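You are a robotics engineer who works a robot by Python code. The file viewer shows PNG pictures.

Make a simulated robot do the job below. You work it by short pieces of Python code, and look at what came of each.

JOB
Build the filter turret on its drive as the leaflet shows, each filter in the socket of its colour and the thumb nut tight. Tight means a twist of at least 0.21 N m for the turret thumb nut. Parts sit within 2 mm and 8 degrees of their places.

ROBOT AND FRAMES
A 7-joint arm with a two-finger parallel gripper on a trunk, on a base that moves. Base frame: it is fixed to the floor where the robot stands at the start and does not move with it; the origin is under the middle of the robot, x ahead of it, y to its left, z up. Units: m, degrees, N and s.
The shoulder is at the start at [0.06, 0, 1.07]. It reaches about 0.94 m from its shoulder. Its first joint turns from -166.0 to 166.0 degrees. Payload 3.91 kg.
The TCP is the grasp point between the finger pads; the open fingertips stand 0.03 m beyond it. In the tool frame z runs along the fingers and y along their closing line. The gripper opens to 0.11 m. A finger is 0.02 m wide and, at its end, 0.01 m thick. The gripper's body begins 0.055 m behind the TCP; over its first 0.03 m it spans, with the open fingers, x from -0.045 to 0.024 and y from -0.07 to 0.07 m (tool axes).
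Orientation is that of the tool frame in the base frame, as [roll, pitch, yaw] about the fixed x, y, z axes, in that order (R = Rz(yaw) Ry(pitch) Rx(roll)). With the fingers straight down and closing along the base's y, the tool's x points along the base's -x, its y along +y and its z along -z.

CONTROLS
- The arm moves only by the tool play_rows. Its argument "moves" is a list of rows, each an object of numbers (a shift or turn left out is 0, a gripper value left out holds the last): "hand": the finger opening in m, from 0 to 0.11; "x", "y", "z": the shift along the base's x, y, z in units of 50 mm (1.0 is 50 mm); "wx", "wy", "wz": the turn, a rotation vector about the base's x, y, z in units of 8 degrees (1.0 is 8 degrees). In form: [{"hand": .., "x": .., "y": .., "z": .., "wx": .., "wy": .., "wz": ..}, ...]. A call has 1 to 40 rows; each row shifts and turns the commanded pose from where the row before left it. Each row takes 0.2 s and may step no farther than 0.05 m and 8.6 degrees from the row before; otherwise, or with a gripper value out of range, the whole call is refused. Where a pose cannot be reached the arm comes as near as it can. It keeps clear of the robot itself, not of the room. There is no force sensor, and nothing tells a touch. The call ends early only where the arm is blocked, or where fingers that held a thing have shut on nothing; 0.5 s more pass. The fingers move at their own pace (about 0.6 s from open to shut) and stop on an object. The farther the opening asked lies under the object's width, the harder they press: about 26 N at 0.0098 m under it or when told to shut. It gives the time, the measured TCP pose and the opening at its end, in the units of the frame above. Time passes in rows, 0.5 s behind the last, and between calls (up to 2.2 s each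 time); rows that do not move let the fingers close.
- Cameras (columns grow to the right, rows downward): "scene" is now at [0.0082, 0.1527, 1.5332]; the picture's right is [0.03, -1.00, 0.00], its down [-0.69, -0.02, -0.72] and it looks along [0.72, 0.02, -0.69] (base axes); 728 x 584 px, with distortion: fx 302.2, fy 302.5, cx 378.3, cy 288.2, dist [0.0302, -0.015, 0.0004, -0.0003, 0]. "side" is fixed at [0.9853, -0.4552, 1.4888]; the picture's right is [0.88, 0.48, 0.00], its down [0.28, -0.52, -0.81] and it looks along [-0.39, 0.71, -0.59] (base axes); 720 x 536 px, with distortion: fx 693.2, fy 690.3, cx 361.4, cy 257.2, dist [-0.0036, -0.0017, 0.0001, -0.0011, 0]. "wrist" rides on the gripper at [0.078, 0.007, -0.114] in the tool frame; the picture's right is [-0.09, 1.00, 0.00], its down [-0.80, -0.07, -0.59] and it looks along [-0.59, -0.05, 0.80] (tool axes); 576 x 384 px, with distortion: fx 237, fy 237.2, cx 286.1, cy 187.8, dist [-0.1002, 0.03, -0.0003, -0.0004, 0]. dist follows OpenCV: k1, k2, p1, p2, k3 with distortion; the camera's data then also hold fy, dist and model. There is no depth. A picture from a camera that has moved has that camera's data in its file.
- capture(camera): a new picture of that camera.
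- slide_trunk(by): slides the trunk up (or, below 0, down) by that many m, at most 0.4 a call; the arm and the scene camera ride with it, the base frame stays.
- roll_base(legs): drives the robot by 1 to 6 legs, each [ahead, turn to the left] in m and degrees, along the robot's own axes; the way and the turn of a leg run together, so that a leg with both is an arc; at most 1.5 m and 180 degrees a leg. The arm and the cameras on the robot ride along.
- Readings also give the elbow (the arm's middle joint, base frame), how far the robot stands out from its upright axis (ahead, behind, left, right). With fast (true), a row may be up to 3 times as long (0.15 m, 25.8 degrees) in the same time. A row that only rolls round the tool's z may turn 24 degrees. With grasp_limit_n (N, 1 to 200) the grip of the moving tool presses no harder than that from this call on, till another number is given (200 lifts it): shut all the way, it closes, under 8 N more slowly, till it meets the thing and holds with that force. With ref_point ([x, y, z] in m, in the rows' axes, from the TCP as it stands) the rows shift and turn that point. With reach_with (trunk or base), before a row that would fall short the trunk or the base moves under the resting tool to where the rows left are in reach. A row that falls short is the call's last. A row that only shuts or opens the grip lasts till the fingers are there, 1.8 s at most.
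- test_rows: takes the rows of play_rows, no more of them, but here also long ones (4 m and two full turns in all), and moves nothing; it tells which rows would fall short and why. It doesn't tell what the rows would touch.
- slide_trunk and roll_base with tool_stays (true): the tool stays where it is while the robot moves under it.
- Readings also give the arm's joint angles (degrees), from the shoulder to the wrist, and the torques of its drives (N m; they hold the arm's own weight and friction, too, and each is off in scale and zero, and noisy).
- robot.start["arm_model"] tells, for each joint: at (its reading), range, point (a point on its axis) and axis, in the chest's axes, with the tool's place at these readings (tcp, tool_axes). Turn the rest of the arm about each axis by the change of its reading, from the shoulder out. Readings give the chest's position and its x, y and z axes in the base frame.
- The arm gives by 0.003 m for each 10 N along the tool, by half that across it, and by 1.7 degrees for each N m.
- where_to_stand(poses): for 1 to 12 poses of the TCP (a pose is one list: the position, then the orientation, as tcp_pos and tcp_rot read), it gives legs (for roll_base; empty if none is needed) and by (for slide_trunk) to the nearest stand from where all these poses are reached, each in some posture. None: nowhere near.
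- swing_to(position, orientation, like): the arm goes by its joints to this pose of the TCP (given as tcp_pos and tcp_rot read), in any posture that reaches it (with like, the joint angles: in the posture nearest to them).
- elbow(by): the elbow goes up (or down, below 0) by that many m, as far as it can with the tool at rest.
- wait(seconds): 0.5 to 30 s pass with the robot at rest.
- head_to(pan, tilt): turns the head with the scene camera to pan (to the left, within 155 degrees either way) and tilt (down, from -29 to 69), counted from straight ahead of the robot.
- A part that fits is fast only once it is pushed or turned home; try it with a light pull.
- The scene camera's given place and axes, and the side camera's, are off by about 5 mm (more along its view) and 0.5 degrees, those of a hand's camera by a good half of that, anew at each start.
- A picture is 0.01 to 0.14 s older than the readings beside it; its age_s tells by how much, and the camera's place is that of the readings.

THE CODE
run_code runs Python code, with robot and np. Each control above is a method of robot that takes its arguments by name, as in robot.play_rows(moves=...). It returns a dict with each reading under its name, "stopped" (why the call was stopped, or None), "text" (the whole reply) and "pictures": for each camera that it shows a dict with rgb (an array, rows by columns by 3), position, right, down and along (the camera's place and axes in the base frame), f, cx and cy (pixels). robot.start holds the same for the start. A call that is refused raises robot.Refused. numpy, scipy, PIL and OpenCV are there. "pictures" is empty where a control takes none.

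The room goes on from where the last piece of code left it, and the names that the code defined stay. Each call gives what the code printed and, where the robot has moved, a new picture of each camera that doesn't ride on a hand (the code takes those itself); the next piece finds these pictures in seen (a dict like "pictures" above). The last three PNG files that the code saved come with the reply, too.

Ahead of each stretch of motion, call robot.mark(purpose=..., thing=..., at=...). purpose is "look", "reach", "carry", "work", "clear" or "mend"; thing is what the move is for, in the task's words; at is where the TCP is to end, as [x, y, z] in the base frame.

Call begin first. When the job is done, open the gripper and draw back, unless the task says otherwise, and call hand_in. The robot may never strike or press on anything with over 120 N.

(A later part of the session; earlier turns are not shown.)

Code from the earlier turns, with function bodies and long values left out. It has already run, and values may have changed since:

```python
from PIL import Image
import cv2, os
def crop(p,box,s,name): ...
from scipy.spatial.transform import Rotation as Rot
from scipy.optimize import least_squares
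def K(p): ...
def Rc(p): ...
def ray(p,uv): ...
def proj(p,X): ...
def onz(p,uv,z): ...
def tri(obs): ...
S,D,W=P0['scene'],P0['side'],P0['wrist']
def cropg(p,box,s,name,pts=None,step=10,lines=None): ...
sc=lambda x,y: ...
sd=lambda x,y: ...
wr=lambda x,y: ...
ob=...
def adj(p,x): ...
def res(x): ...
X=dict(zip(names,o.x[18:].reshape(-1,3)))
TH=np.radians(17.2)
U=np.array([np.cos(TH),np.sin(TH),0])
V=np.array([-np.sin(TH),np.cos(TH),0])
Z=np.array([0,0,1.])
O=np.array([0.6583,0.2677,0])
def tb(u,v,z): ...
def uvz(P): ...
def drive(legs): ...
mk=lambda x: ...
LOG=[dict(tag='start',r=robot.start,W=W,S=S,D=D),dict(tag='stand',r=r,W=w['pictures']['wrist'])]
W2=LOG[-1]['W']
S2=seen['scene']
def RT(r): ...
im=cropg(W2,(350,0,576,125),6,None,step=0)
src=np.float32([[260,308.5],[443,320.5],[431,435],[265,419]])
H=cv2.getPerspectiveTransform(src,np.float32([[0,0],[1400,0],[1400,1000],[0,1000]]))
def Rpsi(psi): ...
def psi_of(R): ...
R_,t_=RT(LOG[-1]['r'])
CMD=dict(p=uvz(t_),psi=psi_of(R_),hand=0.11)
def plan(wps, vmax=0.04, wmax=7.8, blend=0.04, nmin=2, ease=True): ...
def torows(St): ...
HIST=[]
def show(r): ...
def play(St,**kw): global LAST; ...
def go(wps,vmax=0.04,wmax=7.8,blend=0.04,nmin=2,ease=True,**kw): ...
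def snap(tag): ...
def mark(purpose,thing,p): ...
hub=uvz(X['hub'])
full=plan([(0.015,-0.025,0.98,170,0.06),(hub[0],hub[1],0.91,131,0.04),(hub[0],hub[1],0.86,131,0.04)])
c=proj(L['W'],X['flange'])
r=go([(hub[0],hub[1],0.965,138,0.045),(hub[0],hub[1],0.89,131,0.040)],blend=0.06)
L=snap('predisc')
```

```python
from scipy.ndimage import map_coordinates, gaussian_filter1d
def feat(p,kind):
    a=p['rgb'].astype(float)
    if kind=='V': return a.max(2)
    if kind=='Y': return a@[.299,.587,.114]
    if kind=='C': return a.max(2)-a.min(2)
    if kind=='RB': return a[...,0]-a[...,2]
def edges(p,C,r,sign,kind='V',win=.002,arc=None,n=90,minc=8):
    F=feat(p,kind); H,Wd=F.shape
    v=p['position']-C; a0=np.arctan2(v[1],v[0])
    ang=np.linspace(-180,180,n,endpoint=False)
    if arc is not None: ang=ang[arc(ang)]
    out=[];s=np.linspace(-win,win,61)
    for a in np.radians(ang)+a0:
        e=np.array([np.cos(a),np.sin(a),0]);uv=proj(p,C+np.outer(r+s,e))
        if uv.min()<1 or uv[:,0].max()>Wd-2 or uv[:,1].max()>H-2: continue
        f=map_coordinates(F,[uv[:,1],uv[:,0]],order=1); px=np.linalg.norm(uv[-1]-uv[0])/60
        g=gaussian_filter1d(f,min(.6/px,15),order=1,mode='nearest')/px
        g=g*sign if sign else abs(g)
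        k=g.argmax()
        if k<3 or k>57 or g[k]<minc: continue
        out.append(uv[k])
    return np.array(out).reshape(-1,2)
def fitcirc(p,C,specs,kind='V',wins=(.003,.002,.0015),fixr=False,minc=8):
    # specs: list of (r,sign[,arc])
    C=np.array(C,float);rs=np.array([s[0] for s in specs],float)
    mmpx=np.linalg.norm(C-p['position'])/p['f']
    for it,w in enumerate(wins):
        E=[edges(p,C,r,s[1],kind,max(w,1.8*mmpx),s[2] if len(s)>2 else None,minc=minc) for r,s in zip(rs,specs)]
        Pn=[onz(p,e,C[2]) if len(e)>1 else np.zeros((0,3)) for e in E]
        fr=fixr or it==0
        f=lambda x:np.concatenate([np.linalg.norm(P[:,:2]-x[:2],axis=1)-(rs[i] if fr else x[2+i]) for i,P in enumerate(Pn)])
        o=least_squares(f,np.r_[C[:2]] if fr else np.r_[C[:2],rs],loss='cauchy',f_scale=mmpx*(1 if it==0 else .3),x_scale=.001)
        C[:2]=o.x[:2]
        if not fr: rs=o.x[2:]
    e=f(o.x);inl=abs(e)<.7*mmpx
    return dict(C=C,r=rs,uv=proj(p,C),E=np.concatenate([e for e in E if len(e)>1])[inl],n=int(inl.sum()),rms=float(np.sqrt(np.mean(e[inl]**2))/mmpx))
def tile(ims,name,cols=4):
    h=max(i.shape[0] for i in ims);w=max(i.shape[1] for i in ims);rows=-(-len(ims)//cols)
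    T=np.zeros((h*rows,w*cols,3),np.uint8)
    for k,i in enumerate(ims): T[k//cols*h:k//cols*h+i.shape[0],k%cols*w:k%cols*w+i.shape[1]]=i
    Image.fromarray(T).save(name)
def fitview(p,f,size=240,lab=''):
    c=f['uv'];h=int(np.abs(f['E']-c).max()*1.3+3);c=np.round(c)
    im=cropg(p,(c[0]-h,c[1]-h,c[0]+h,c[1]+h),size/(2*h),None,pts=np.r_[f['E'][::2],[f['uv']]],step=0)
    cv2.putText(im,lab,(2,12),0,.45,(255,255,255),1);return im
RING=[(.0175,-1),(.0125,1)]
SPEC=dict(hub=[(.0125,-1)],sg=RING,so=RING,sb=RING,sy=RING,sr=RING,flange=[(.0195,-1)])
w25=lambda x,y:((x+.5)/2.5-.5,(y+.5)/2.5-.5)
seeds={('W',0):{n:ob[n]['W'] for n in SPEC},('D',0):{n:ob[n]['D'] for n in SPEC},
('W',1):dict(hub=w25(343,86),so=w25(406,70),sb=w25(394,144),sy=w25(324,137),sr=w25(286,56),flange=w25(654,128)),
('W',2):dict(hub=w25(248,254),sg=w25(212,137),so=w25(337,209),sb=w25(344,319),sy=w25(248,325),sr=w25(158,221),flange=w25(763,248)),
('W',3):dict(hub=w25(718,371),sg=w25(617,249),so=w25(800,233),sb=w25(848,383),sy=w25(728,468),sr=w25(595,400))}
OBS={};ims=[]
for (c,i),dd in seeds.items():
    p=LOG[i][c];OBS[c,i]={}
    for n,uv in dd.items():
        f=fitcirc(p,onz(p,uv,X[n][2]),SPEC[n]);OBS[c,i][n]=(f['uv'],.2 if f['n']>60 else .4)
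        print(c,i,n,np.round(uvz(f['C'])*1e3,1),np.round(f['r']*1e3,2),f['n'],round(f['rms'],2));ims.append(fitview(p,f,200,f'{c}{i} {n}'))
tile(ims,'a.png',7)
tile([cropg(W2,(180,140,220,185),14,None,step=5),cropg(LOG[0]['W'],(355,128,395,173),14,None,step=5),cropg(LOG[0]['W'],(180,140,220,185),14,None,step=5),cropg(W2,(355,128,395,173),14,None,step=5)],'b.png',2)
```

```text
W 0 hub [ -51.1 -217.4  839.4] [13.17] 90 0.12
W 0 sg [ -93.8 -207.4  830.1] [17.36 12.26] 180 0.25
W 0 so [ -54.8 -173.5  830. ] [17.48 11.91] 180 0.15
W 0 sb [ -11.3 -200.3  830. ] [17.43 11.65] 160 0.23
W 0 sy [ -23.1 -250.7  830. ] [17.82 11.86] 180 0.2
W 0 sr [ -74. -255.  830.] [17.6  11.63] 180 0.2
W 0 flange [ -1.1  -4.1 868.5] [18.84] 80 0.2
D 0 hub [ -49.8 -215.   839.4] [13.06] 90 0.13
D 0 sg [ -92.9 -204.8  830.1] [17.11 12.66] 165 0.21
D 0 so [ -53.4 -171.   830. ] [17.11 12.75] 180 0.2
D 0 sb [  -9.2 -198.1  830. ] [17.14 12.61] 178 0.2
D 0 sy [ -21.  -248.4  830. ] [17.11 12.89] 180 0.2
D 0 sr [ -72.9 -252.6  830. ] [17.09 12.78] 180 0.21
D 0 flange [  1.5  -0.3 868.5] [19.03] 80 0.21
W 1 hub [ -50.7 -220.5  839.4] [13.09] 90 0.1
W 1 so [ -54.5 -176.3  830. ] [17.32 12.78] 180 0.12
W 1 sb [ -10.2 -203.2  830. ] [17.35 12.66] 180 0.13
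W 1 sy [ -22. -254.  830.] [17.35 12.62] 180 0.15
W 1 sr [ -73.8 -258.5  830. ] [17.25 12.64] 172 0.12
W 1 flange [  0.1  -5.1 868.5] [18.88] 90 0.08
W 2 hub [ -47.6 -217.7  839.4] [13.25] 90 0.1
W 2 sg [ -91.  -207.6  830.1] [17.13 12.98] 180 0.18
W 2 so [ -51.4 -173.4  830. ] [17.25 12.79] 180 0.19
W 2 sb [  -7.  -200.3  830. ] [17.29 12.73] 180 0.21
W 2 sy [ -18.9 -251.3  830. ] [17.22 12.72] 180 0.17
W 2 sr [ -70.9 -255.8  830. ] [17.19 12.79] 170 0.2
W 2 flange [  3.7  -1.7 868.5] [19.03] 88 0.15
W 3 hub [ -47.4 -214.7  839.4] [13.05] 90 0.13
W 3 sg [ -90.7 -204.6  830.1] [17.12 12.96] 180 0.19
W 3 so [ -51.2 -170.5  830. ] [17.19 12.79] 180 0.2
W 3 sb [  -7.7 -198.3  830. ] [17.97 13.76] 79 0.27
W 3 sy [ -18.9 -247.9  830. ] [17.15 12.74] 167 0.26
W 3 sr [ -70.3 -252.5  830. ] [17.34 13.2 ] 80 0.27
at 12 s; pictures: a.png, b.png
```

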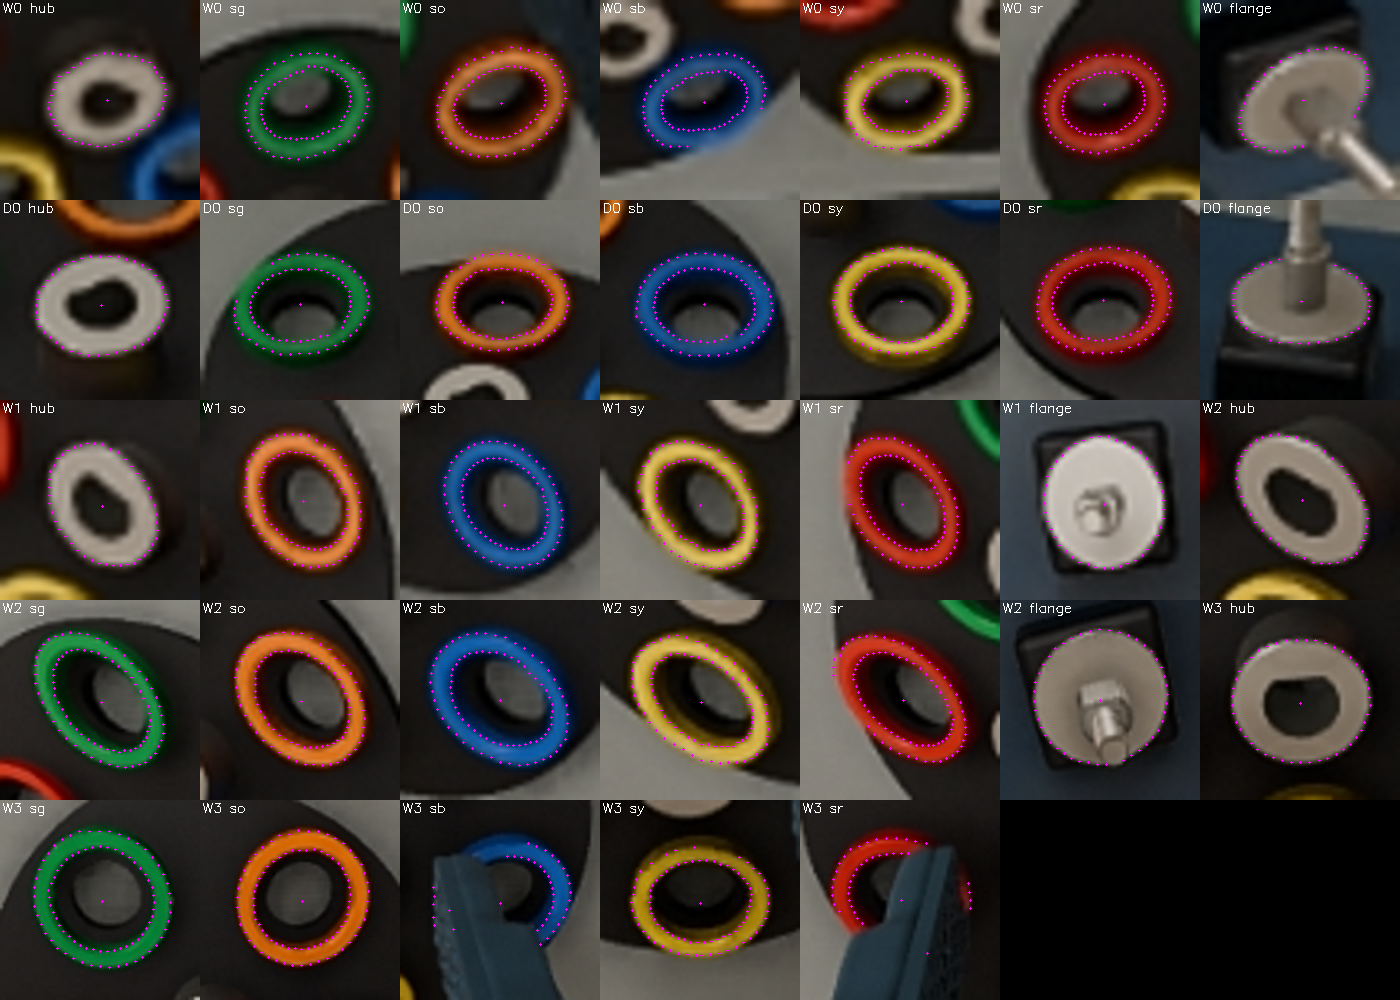

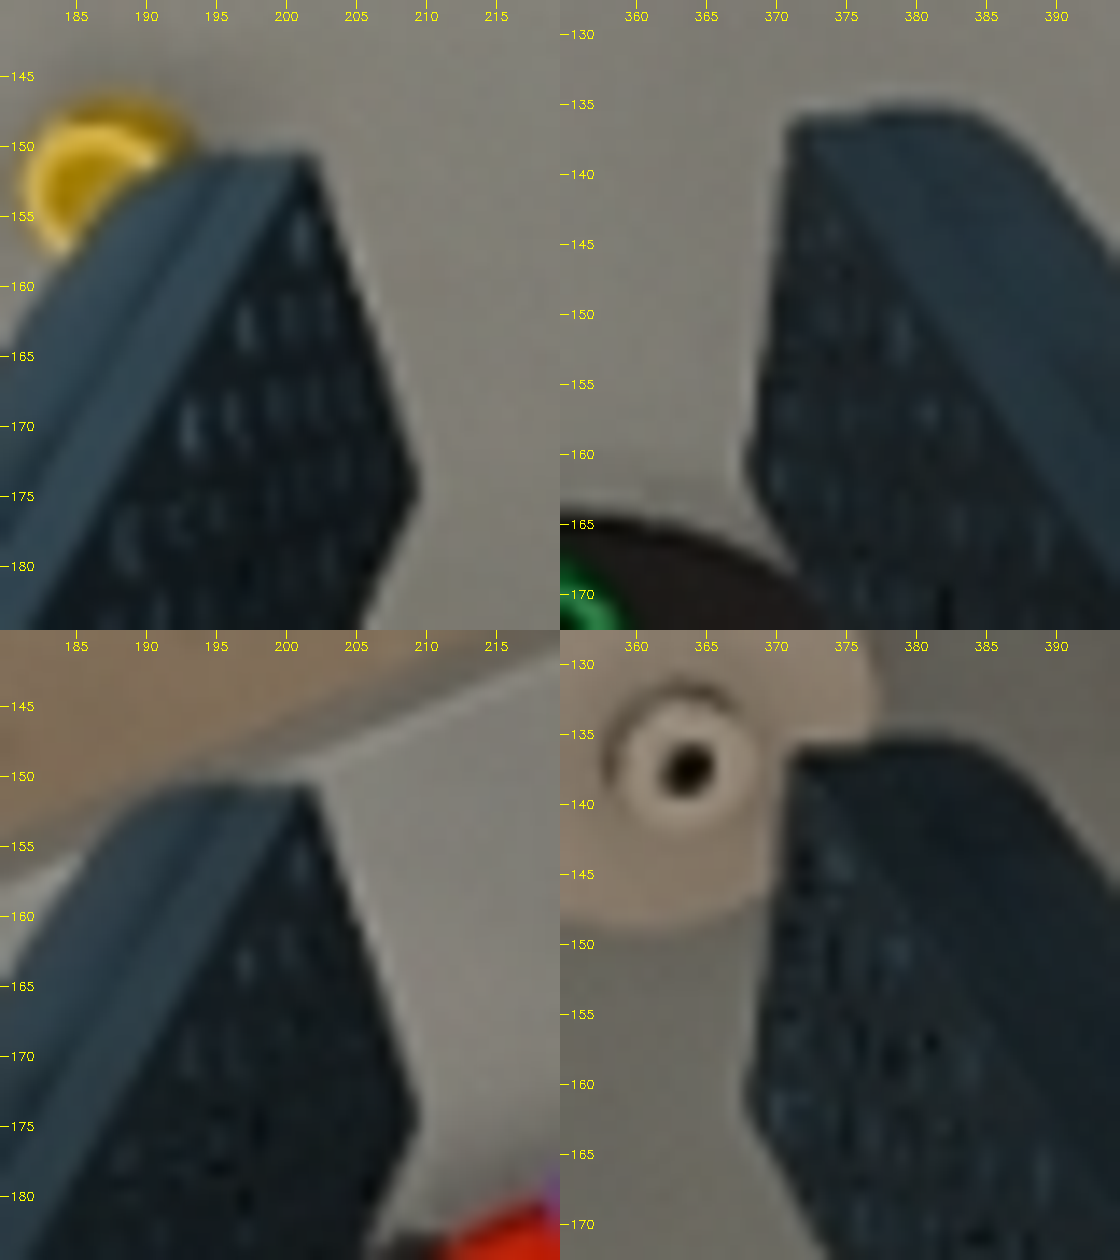

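```python
X['red']=np.array([0.737,0.6055,0.8324]);X['purple']=np.array([0.8217,0.7305,0.8324])
FIL=['orange','blue','yellow','red','green','purple']
seeds2={('D',0):dict(orange=sd(970.5,720),blue=sd(1052,557),yellow=sd(1072,851),green=sd(1181,730),red=sd(1054,414),purple=sd(1184,375)),
('W',1):dict(orange=w25(555,305),blue=w25(788,339),green=w25(611,437),red=w25(1031,318),purple=w25(1103,423)),
('W',2):dict(orange=w25(621,500),red=w25(1355,417)),('W',3):dict(orange=w25(1304,412))}
ims=[]
for (c,i),dd in seeds2.items():
    p=LOG[i][c]
    for n,uv in dd.items():
        f=fitcirc(p,onz(p,uv,X[n][2]),[(.0148,-1)],kind='C',minc=3);OBS[c,i][n]=(f['uv'],.35)
        print(c,i,n,np.round(uvz(f['C'])*1e3,1),np.round(f['r']*1e3,2),f['n'],round(f['rms'],2));ims.append(fitview(p,f,200,f'{c}{i} {n}'))
tile(ims,'a.png',7)
for k in ['sb','sr']: OBS['W',3].pop(k,None)
for n in ['bFL','bBL','bBR','bFR','shaft','ret','nut','lbackR','tFR','lTR']:
    for c in 'DW':
        if c in ob[n]: OBS[c,0][n]=(np.array(ob[n][c]),.6)
OBS['D',0]['shaft']=(np.array([375+498/16-.5,245+177/16-.5]),.4)
OBS['W',1].update(ret=(np.array([363.6,137.6]),.3),bBL=(np.array([306.9,87.7]),.6),bBR=(np.array([230.3,96.1]),.6),bFR=(np.array([211,5.3]),.6),lbackR=(np.array(w25(828,228)),.6),lTR=(np.array(w25(941,296)),.6),shaft=(np.array([259.2,54.0]),.5))
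OBS['W',2].update(ret=(np.array(w25(1156.5,481.5)),.4),nut=(np.array(w25(1264,566)),.4),bBL=(np.array(w25(950,348)),.6),bBR=(np.array(w25(646,419)),.6),bFR=(np.array(w25(515,87)),.6),lbackR=(np.array(w25(1035,338)),.6),shaft=(np.array([308.8,115.8]),.3))
def rig(R,t): T=np.eye(4);T[:3,:3]=R;T[:3,3]=t;return T
def dT(x): return rig(Rot.from_rotvec(x[3:]).as_matrix(),x[:3])
def camT(p): return rig(Rc(p),p['position'])
def withT(p,T):
    q=dict(p);q['position']=T[:3,3].copy();q['right'],q['down'],q['along']=T[:3,:3].T;return q
def meanT(Ts): return rig(Rot.from_matrix([T[:3,:3] for T in Ts]).mean().as_matrix(),np.mean([T[:3,3] for T in Ts],0))
def errT(A,B): return np.r_[A[:3,3]-B[:3,3],Rot.from_matrix(A[:3,:3]@B[:3,:3].T).as_rotvec()]
def fproj(p,T,Xs):
    c=(Xs-T[:3,3])@T[:3,:3];x=c[:,0]/c[:,2];y=c[:,1]/c[:,2];k1,k2,p1,p2,k3=p['dist'];r2=x*x+y*y;g=1+k1*r2+k2*r2*r2
    return np.c_[p['f']*(x*g+2*p1*x*y+p2*(r2+2*x*x))+p['cx'],p['fy']*(y*g+p1*(r2+2*y*y)+2*p2*x*y)+p['cy']]
PADuv=np.array([(201.9,150.5),(209.6,174.8),(370.9,136.1),(367.7,161.5)])
GROUPS=[['tFR','lbackR'],['bFL','bBL','bBR','bFR'],['sg','so','sb','sy','sr'],list(FIL)]
COAX=[('shaft','flange')]
def BA(verbose=True):
    global HE,DT,X,MG
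    wi=sorted(i for c,i in OBS if c=='W'); nm=sorted({n for d in OBS.values() for n in d}); ix={n:k for k,n in enumerate(nm)}
    MG=meanT([np.linalg.inv(rig(*RT(L['r'])))@camT(L['W']) for L in LOG]); D0=camT(LOG[0]['D'])
    Tr={i:rig(*RT(LOG[i]['r'])) for i in wi};Tc={i:camT(LOG[i]['W'])@np.linalg.inv(MG) for i in wi}
    X0=np.array([X[n] for n in nm]);nw=14+6*len(wi)
    pk={k:([ix[n] for n in d],np.array([d[n][0] for n in d]),np.array([d[n][1] for n in d])[:,None]) for k,d in OBS.items()}
    def un(x): return MG@dT(x[:6]),D0@dT(x[6:12]),{i:Tr[i]@dT(x[14+6*k:20+6*k]) for k,i in enumerate(wi)},X0+x[nw:].reshape(-1,3)
    sg=lambda a,b:np.r_[[a]*3,[np.radians(b)]*3]
    def res(x,parts=False):
        he,dt,T,P=un(x);r={}
        for (c,i),(ii,uv,s) in pk.items(): r[c,i]=((fproj(LOG[i][c],T[i]@he if c=='W' else dt,P[ii])-uv)/s).ravel()
        a=.01+x[12];b=.055+x[13]
        r['pad']=((fproj(W,he,np.array([[a,-b,.03],[-a,-b,.03],[a,b,.03],[-a,b,.03]]))-PADuv)/.3).ravel()
        r['pri']=np.r_[x[:6]/sg(.002,.25),x[6:12]/sg(.005,.4),x[12]/.001,x[13]/.0003]
        for i in wi:
            s=sg(.0007,.12)
            if i==0: s=s*[3,3,1,1,1,2]
            r['T',i]=np.r_[errT(T[i],Tr[i])/s,errT(T[i],Tc[i])/s]
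        r['g']=np.concatenate([(lambda z:(z-z.mean())/.0002)(np.array([P[ix[n],2] for n in g if n in ix])) for g in GROUPS]+[(P[ix[a]]-P[ix[b]])[:2]/.0001 for a,b in COAX])
        r['weak']=x[nw:]/.03
        return r if parts else np.concatenate(list(r.values()))
    o=least_squares(res,np.zeros(nw+3*len(nm)),x_scale=.001,loss='soft_l1',f_scale=2)
    HE,DT,T,P=un(o.x)
    for n in nm: X[n]=P[ix[n]]
    for i in wi: LOG[i]['T']=T[i]
    sdv=np.sqrt(np.diag(np.linalg.inv(o.jac.T@o.jac)));k=[1e3]*3+[57.3]*3
    print('cost',round(o.cost,1),'HE',HE[:3,3]*1e3,'corr',o.x[:6]*k,'+-',sdv[:6]*k,'\n D',o.x[6:12]*k,'pad',o.x[12:14]*1e3)
    if verbose:
        print({k_:round(float(np.sqrt(np.mean(v**2))),2) for k_,v in res(o.x,True).items()})
        for i in wi: print(i,LOG[i]['tag'],'true-read',np.round(errT(T[i],Tr[i])*k,2),'true-cam',np.round(errT(T[i],Tc[i])*k,2),'true-cmd',np.round((uvz(T[i][:3,3])-LOG[i]['cmd']['p'])*1e3,1) if 'cmd' in LOG[i] else '')
        for n in nm: print(n,np.round(uvz(X[n])*1e3,1),np.round(sdv[nw:].reshape(-1,3)[ix[n]]*1e3,2))
BA()
print('hub in tool',(np.linalg.inv(LOG[3]['T'])@np.r_[X['hub'],1])*1e3)
```

```text
D 0 orange [ 126.8 -105.7  832.7] [14.09] 88 0.18
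D 0 blue [178.   86.5 832.4] [14.23] 86 0.21
D 0 yellow [ 193.3 -205.3  832.6] [14.19] 85 0.16
D 0 green [264.2 -85.9 832.4] [13.91] 87 0.18
D 0 red [176.8 297.8 832.4] [14.89] 83 0.3
D 0 purple [295.4 393.9 832.4] [14.86] 86 0.37
W 1 orange [ 124.8 -111.3  832.7] [14.53] 90 0.22
W 1 blue [175.1  80.9 832.4] [14.59] 90 0.16
W 1 green [261.4 -90.8 832.4] [14.41] 90 0.25
W 1 red [173.6 292.5 832.4] [14.45] 90 0.13
W 1 purple [289.7 388.7 832.4] [14.8] 75 0.28
W 2 orange [ 129.6 -108.8  832.7] [14.17] 86 0.16
W 2 red [179.  298.1 832.4] [14.18] 90 0.19
W 3 orange [ 129.9 -105.4  832.7] [14.06] 84 0.2
cost 28.7 HE [  77.1204    6.5969 -109.1026] corr [-0.9606  0.628   4.298  -0.2884  0.0031  0.3129] +- [0.3084 0.3409 0.9263 0.1087 0.0962 0.0774] 
 D [1.4997 6.4607 2.5926 0.1603 0.1116 0.0412] pad [-0.4359  0.32  ]
{('W', 0): 0.71, ('D', 0): 0.44, ('W', 1): 0.42, ('W', 2): 0.3, ('W', 3): 0.2, 'pad': 0.55, 'pri': 0.9, ('T', 0): 0.42, ('T', 1): 0.48, ('T', 2): 0.83, ('T', 3): 0.39, 'g': 0.17, 'weak': 0.13}
0 start true-read [-0.12  0.88 -0.07 -0.01  0.07  0.11] true-cam [-0.2   2.38  0.11  0.02 -0.04  0.02] true-cmd 
1 stand true-read [-0.03  0.54  0.2   0.07 -0.08 -0.02] true-cam [ 0.43  0.22  0.21  0.09  0.01 -0.02] true-cmd 
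2 shaft true-read [-0.05 -0.09  0.03 -0.04 -0.06 -0.08] true-cam [-0.82 -1.44 -0.5  -0.06  0.09  0.08] true-cmd [ 0.2  0.3 -2.3]
3 predisc true-read [-0.16  0.15 -0.11  0.04  0.04  0.05] true-cam [ 0.5  -0.06  0.23 -0.09 -0.03 -0.02] true-cmd [ 1.3  1.9 -0.5]
bBL [ 79.3  69.3 839.2] [0.93 0.8  1.3 ]
bBR [ 79.1 -77.8 839.2] [0.93 0.73 1.3 ]
bFL [-67.9  68.6 839.2] [1.02 1.13 1.31]
bFR [-68.3 -77.9 839.2] [0.71 0.6  1.3 ]
blue [180.9  80.6 832.7] [1.02 0.88 1.24]
flange [  5.5  -4.5 867.7] [0.65 0.42 1.19]
green [266.1 -91.1 832.7] [1.12 0.91 1.24]
hub [ -45.8 -218.   838.5] [0.65 0.52 1.16]
lTR [  53.6  119.9 1083.3] [0.85 0.99 1.46]
lbackR [ 95.  118.7 818.3] [1.03 1.07 1.6 ]
nut [293.4 275.9 832.8] [1.49 1.91 1.75]
orange [ 129.8 -110.6  832.8] [0.87 0.55 1.21]
purple [298.2 388.  832.7] [1.43 1.62 1.24]
red [180.3 291.9 832.7] [1.11 1.19 1.24]
ret [197.9 188.4 831.1] [1.15 1.16 1.6 ]
sb [  -5.5 -201.1  829.1] [0.69 0.52 1.17]
sg [ -88.6 -207.7  829.2] [0.61 0.53 1.17]
shaft [  5.5  -4.4 910.7] [0.65 0.42 1.21]
so [ -49.4 -174.1  829.2] [0.62 0.46 1.17]
sr [ -68.8 -255.4  829.2] [0.67 0.6  1.17]
sy [ -17.4 -251.3  829.1] [0.71 0.58 1.16]
tFR [-234.3 -369.6  818.2] [1.26 1.13 1.6 ]
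yellow [ 195.5 -209.6  832.7] [1.06 0.96 1.24]
hub in tool [  -5.2211    0.0181   50.9424 1000.    ]
at 12 s; pictures: a.png
```

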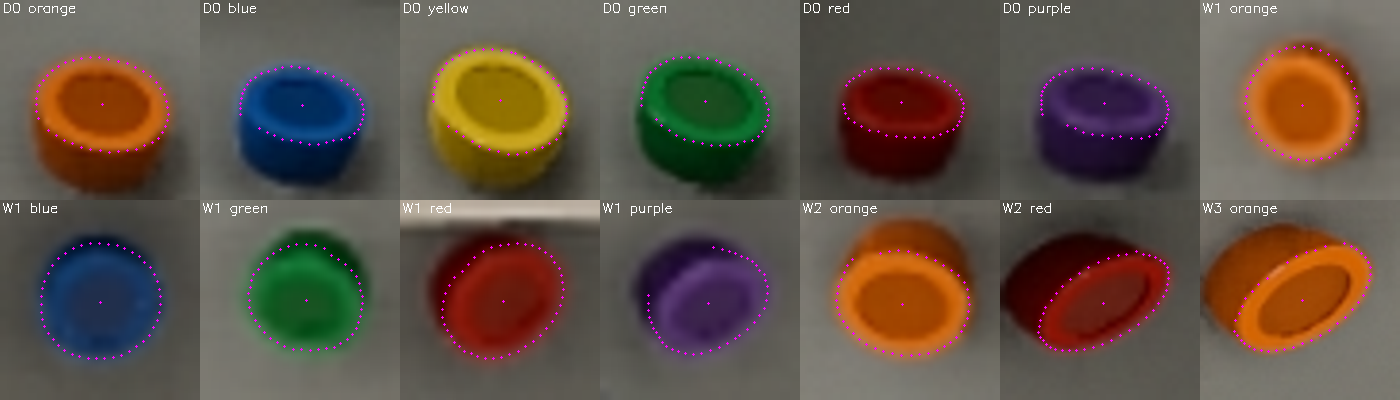

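```python
g=(-0.0469,-0.2196,0.8612)
mark('reach','turret disc',g)
r=go([(g[0],g[1],0.876,130.5,0.04),(*g,130.5,0.04)],vmax=0.012,blend=.01)
def grip(w,**kw):
    s=list(CMD['p'])+[CMD['psi']]; return play(np.array([s+[CMD['hand']],s+[w]]),**kw)
r=grip(0.0)
L=snap('discgrip')
cropg(L['W'],(170,30,410,240),5,'a.png')
cropg(L['D'],(270,320,410,460),6,'b.png')
```

```text
t 13.3 stop None | cmd [ -46.9 -219.6  861.2] 130.5 | meas-cmd [ 0.8  0.2 -0.1] psi 130.6 tilt [-0.23 -0.2 ] open 0.0396
   q [40.2, 47.3, -8.2, 116.8, 19.9, 17.1, -16.0] tau [-0.68, -19.11, -0.49, -3.05, -0.01, 0.01, 0.01] trunk 0.005 elbow [-0.115 -0.098  1.392]
t 13.9 stop None | cmd [ -46.9 -219.6  861.2] 130.5 | meas-cmd [0.6 0.1 0. ] psi 130.7 tilt [-0.08 -0.07] open 0.0252
   q [40.3, 47.3, -8.0, 116.8, 19.9, 17.1, -16.1] tau [-1.6, -18.38, -0.6, -3.6, -0.17, 0.08, 0.12] trunk 0.005 elbow [-0.113 -0.098  1.392]
snap 4 discgrip cam in tool [  80.6    8.1 -113.2] cam in cmd [  80.3    8.5 -113.2]
at 14 s; pictures: scene, side, a.png, b.png
```

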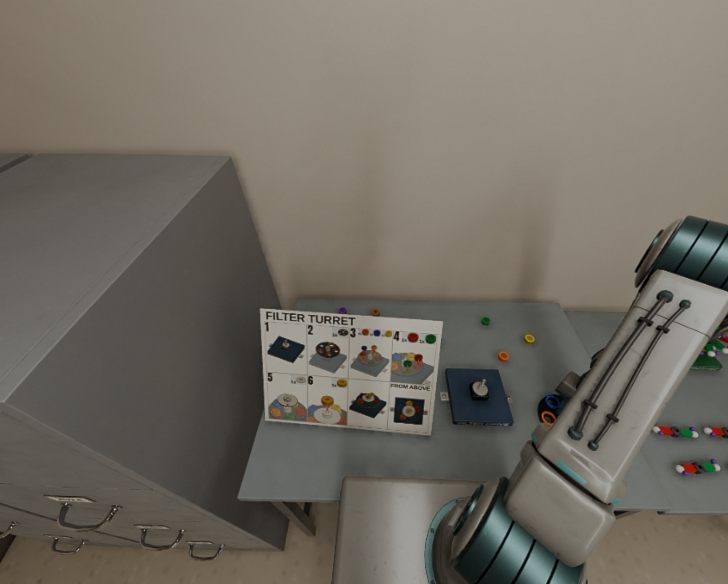

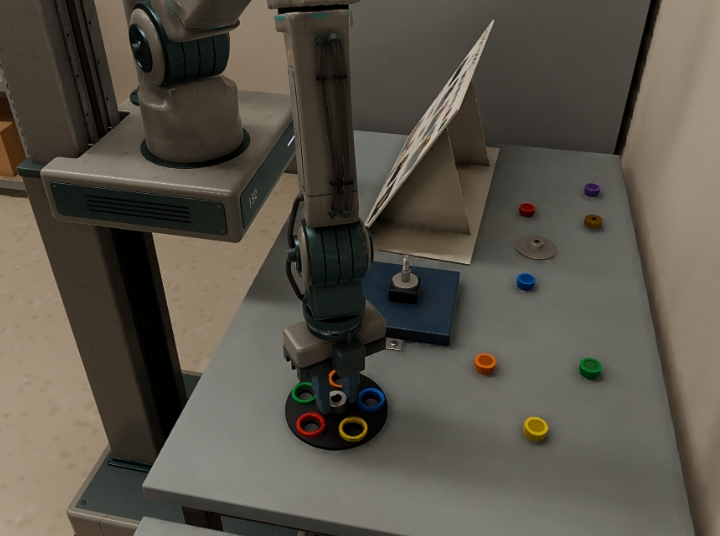

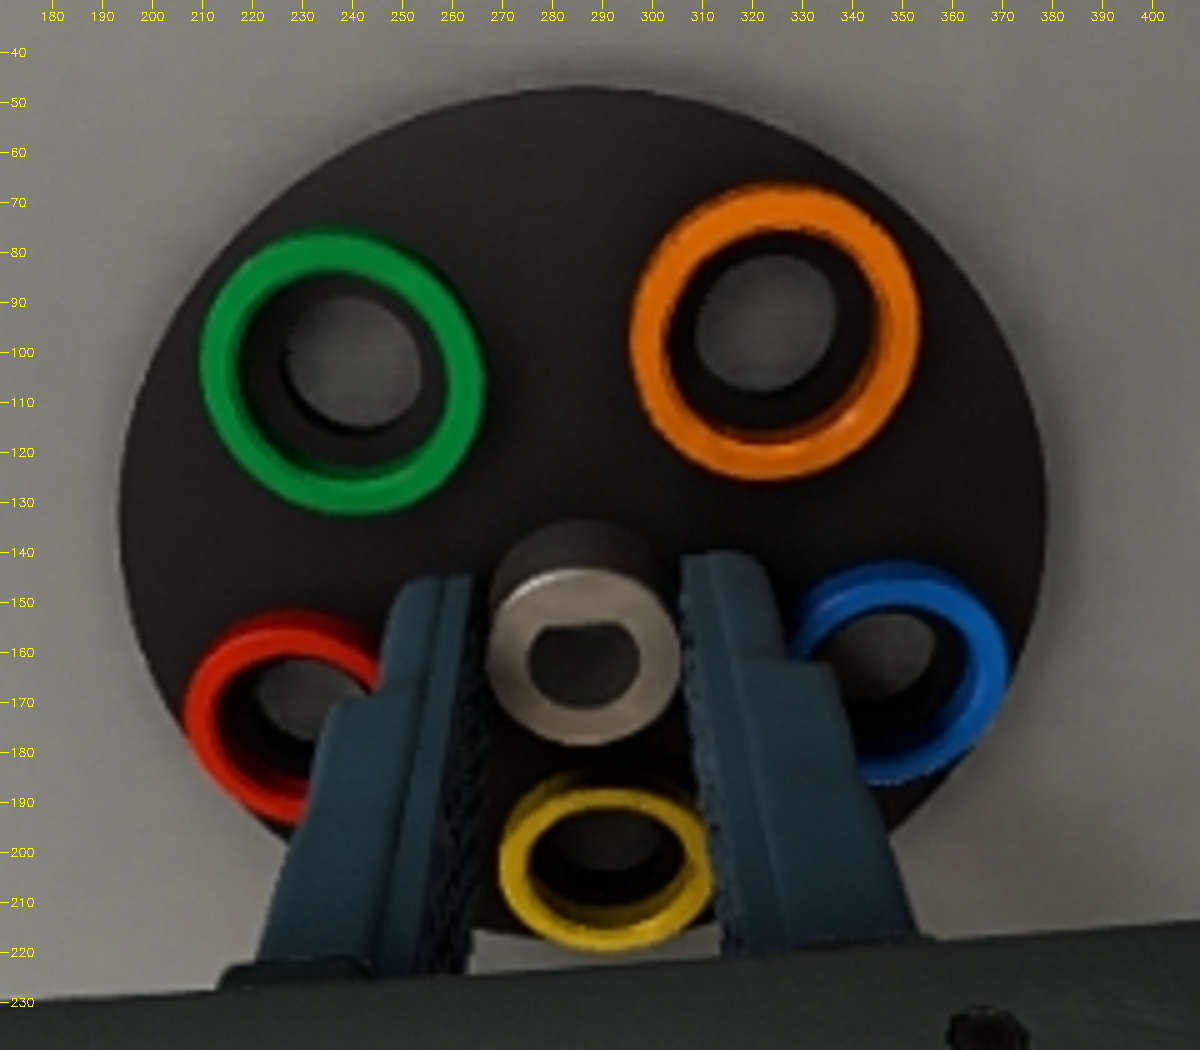

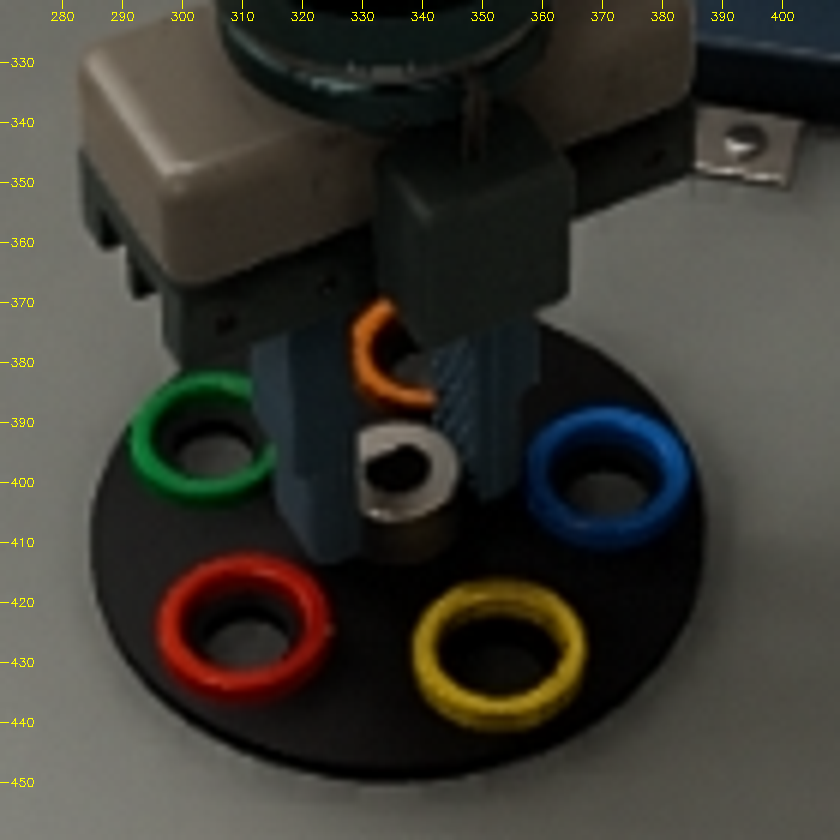

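```python
def Tguess(L): return L['T'] if 'T' in L else meanT([rig(*RT(L['r'])),camT(L['W'])@np.linalg.inv(MG)])
def wcam(L): return withT(L['W'],Tguess(L)@HE)
def dcam(L): return withT(L['D'],DT)
def intool(L,P): return (np.linalg.inv(Tguess(L))@np.r_[P,1])[:3]
def fromtool(L,p): return (Tguess(L)@np.r_[p,1])[:3]
SANG=dict(sy=0,sb=72,so=144,sg=216,sr=288);RS=.044
RING=[(.0171,-1),(.0128,1)]
def fitdisc(p,H,yaw=0,names=('hub','sy','sb','so','sg','sr'),ims=None):
    out={}
    for n in names:
        if n=='hub': C=H;sp=[(.013,-1)]
        else: a=np.radians(SANG[n]+yaw);C=H+RS*(np.cos(a)*U+np.sin(a)*V)-.0093*Z;sp=RING
        try: f=fitcirc(p,C,sp,fixr=(n!='hub'))
        except Exception as e: print(n,'fail');continue
        out[n]=f;print('  ',n,np.round(uvz(f['C'])*1e3,1),'d',np.round((uvz(f['C'])-uvz(C))[:2]*1e3,2),np.round(f['r']*1e3,2),f['n'],round(f['rms'],2),np.round(f['uv'],2))
        if ims is not None: ims.append(fitview(p,f,200,n))
    return out
H=fromtool(L,[0,0,.0225]);H[2]=X['hub'][2]
F4=fitdisc(wcam(L),H,-49.4);print('in tool',intool(L,F4['hub']['C'])*1e3)
G4=fitdisc(dcam(L),H,-49.4,names=('sy','sb','sr','sg'))
ht=intool(L,F4['hub']['C']);sh=uvz(X['shaft'])
tgt=sh-uvz(O+Rpsi(180)@np.r_[ht[:2],0])-[.0005,.0004,0];tgt[2]=sh[2]+ht[2]+.0205+.006;print(tgt)
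mark('carry','turret disc',(tgt[0],tgt[1],0.911))
r=go([(g[0],g[1],0.985,136,0),(tgt[0],tgt[1],0.99,178,0),(*tgt,180,0)],vmax=0.035,blend=.05)
L=snap('dischover')
cropg(L['W'],(130,0,450,240),4,'a.png')
cropg(L['D'],(330,180,490,350),6,'b.png')
```

```text
hub [ -46.2 -219.7  838.5] d [ 0.28 -0.31] [12.9] 77 0.37 [286.31 161.61]
   sy [ -17.9 -253.2  829.2] d [-0.1  -0.39] [17.1 12.8] 143 0.25 [290.94 203.73]
   sb [  -5.8 -203.   829.2] d [ 0.04 -0.47] [17.1 12.8] 118 0.29 [346.72 166.9 ]
   so [ -49.9 -175.8  829.2] d [ 0.15 -0.21] [17.1 12.8] 173 0.25 [324.38  97.95]
   sg [ -89.2 -209.3  829.2] d [ 0.1  -0.08] [17.1 12.8] 172 0.27 [237.89 105.84]
   sr [ -69.4 -257.1  829.2] d [ 0.04 -0.14] [17.1 12.8] 95 0.23 [230.17 175.72]
in tool [-0.4191  0.0107 23.2208]
   sy [ -18.5 -252.5  829.2] d [-0.65  0.34] [17.1 12.8] 172 0.27 [352.67 427.26]
   sb [  -6.5 -202.5  829.2] d [-0.6  -0.03] [17.1 12.8] 169 0.33 [370.45 398.02]
   sr [ -70.1 -256.4  829.2] d [-0.72  0.58] [17.1 12.8] 180 0.26 [309.99 423.08]
   sg [ -89.9 -208.6  829.2] d [-0.67  0.62] [17.1 12.8] 134 0.29 [304.54 391.68]
[ 0.0046 -0.0048  0.9604]
t 15.5 stop stopped in row 6: the held thing left the tool; the commanded pose is now the measured one | cmd [  4.6  -4.8 960.4] 180.0 | meas-cmd [ -39.8 -160.5   25.3] psi 146.7 tilt [ 0.03 -0.14] open 0.0
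   q [31.3, 27.7, -11.2, 124.2, 10.6, 28.8, -17.8] tau [-1.85, -14.72, -0.11, -5.43, 0.03, 0.17, 0.02] trunk 0.005 elbow [-0.169 -0.01   1.477]
time_s: 15.5
tcp_pos: [0.6736, 0.0994, 0.9857]
tcp_rot: [-179.9, 0.1, 163.9]
opening: 0.0
joint angles: [31.3, 27.7, -11.2, 124.2, 10.6, 28.8, -17.8]
joint torques: [-1.85, -14.72, -0.11, -5.43, 0.03, 0.17, 0.02]
elbow: [0.4998, 0.2082, 1.4771]
joints allow a turn about the tool's z of: [240.0, -220.0]
trunk travel left (down, up): [-0.605, 0.005]
robot x, y, heading: [0.2433, 0.2478, 16.6]
stands out: [0.427, 0.257, 0.258, 0.328]
chest position: [0.2444, 0.2492, 1.1596]
chest axes: [[0.9578, 0.2874, 0.0], [-0.2874, 0.9578, 0.0004], [0.0001, -0.0004, 1.0]]
head pan, tilt: [1.8, 44.0]
stopped in row 6: the held thing left the tool; the commanded pose is now the measured one
Traceback (most recent call last):
  File "code13", line 25, in <module>
    r=go([(g[0],g[1],0.985,136,0),(tgt[0],tgt[1],0.99,178,0),(*tgt,180,0)],vmax=0.035,blend=.05)
  File "code8", line 45, in go
    def go(wps,vmax=0.04,wmax=7.8,blend=0.04,nmin=2,ease=True,**kw): return play(plan(wps,vmax,wmax,blend,nmin,ease),**kw)
                                                                            ~~~~^^^^^^^^^^^^^^^^^^^^^^^^^^^^^^^^^^^^^^^^^^
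  File "code8", line 43, in play
    if r['stopped']: print(r['text']); raise RuntimeError('stopped')
                                       ^^^^^^^^^^^^^^^^^^^^^^^^^^^^^
RuntimeError: stopped
at 15 s; pictures: scene, side
```

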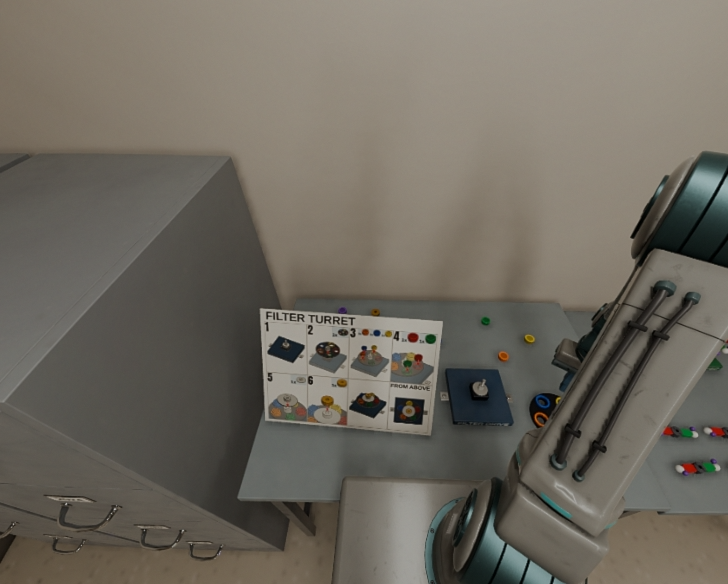

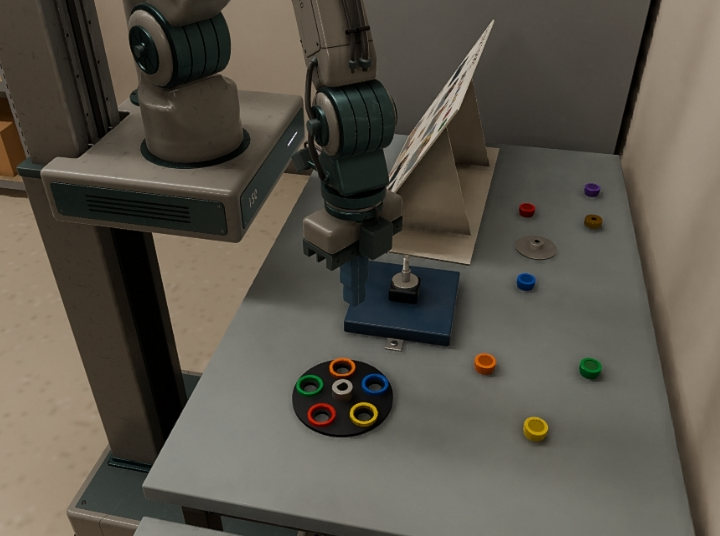

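```python
R_,t_=RT(LAST);CMD.update(p=uvz(t_),psi=psi_of(R_),hand=0.0)
L=snap('dropped')
def fingerpts(L,w):
    P=[]
    for s in (-1,1):
        for x in (-.0096,.0096):
            for y in (w/2,w/2+.01):
                for z in (.03,): P.append(fromtool(L,[x,s*y,z]))
    return np.array(P)
ims=[]
for i,w in [(2,.0718),(3,.0396),(4,.0252),(5,0.)]:
    Li=LOG[i];uv=proj(dcam(Li),fingerpts(Li,w));c=np.round(uv.mean(0))
    a=(np.clip((Li['D']['rgb']/255.)**.6,0,1)*255).astype(np.uint8)
    ims.append(cropg(a,(c[0]-40,c[1]-45,c[0]+40,c[1]+30),9,None,pts=uv))
tile(ims,'b.png',2)
cropg(L['W'],(0,0,576,384),2.5,'a.png',step=20)
a=(np.clip((LOG[4]['W']['rgb']/255.)**.5,0,1)*255).astype(np.uint8)
b=(np.clip((LOG[5]['W']['rgb']/255.)**.5,0,1)*255).astype(np.uint8)
tile([cropg(a,(235,120,340,230),7,None,pts=proj(wcam(LOG[4]),fingerpts(LOG[4],.0252))),cropg(b,(235,120,340,230),7,None,pts=proj(wcam(LOG[5]),fingerpts(LOG[5],0)))],'c.png',2)
```

```text
snap 5 dropped cam in tool [  79.     6.8 -113.3] cam in cmd [  79.2    7.  -113.1]
at 15 s; pictures: b.png, a.png, c.png
```

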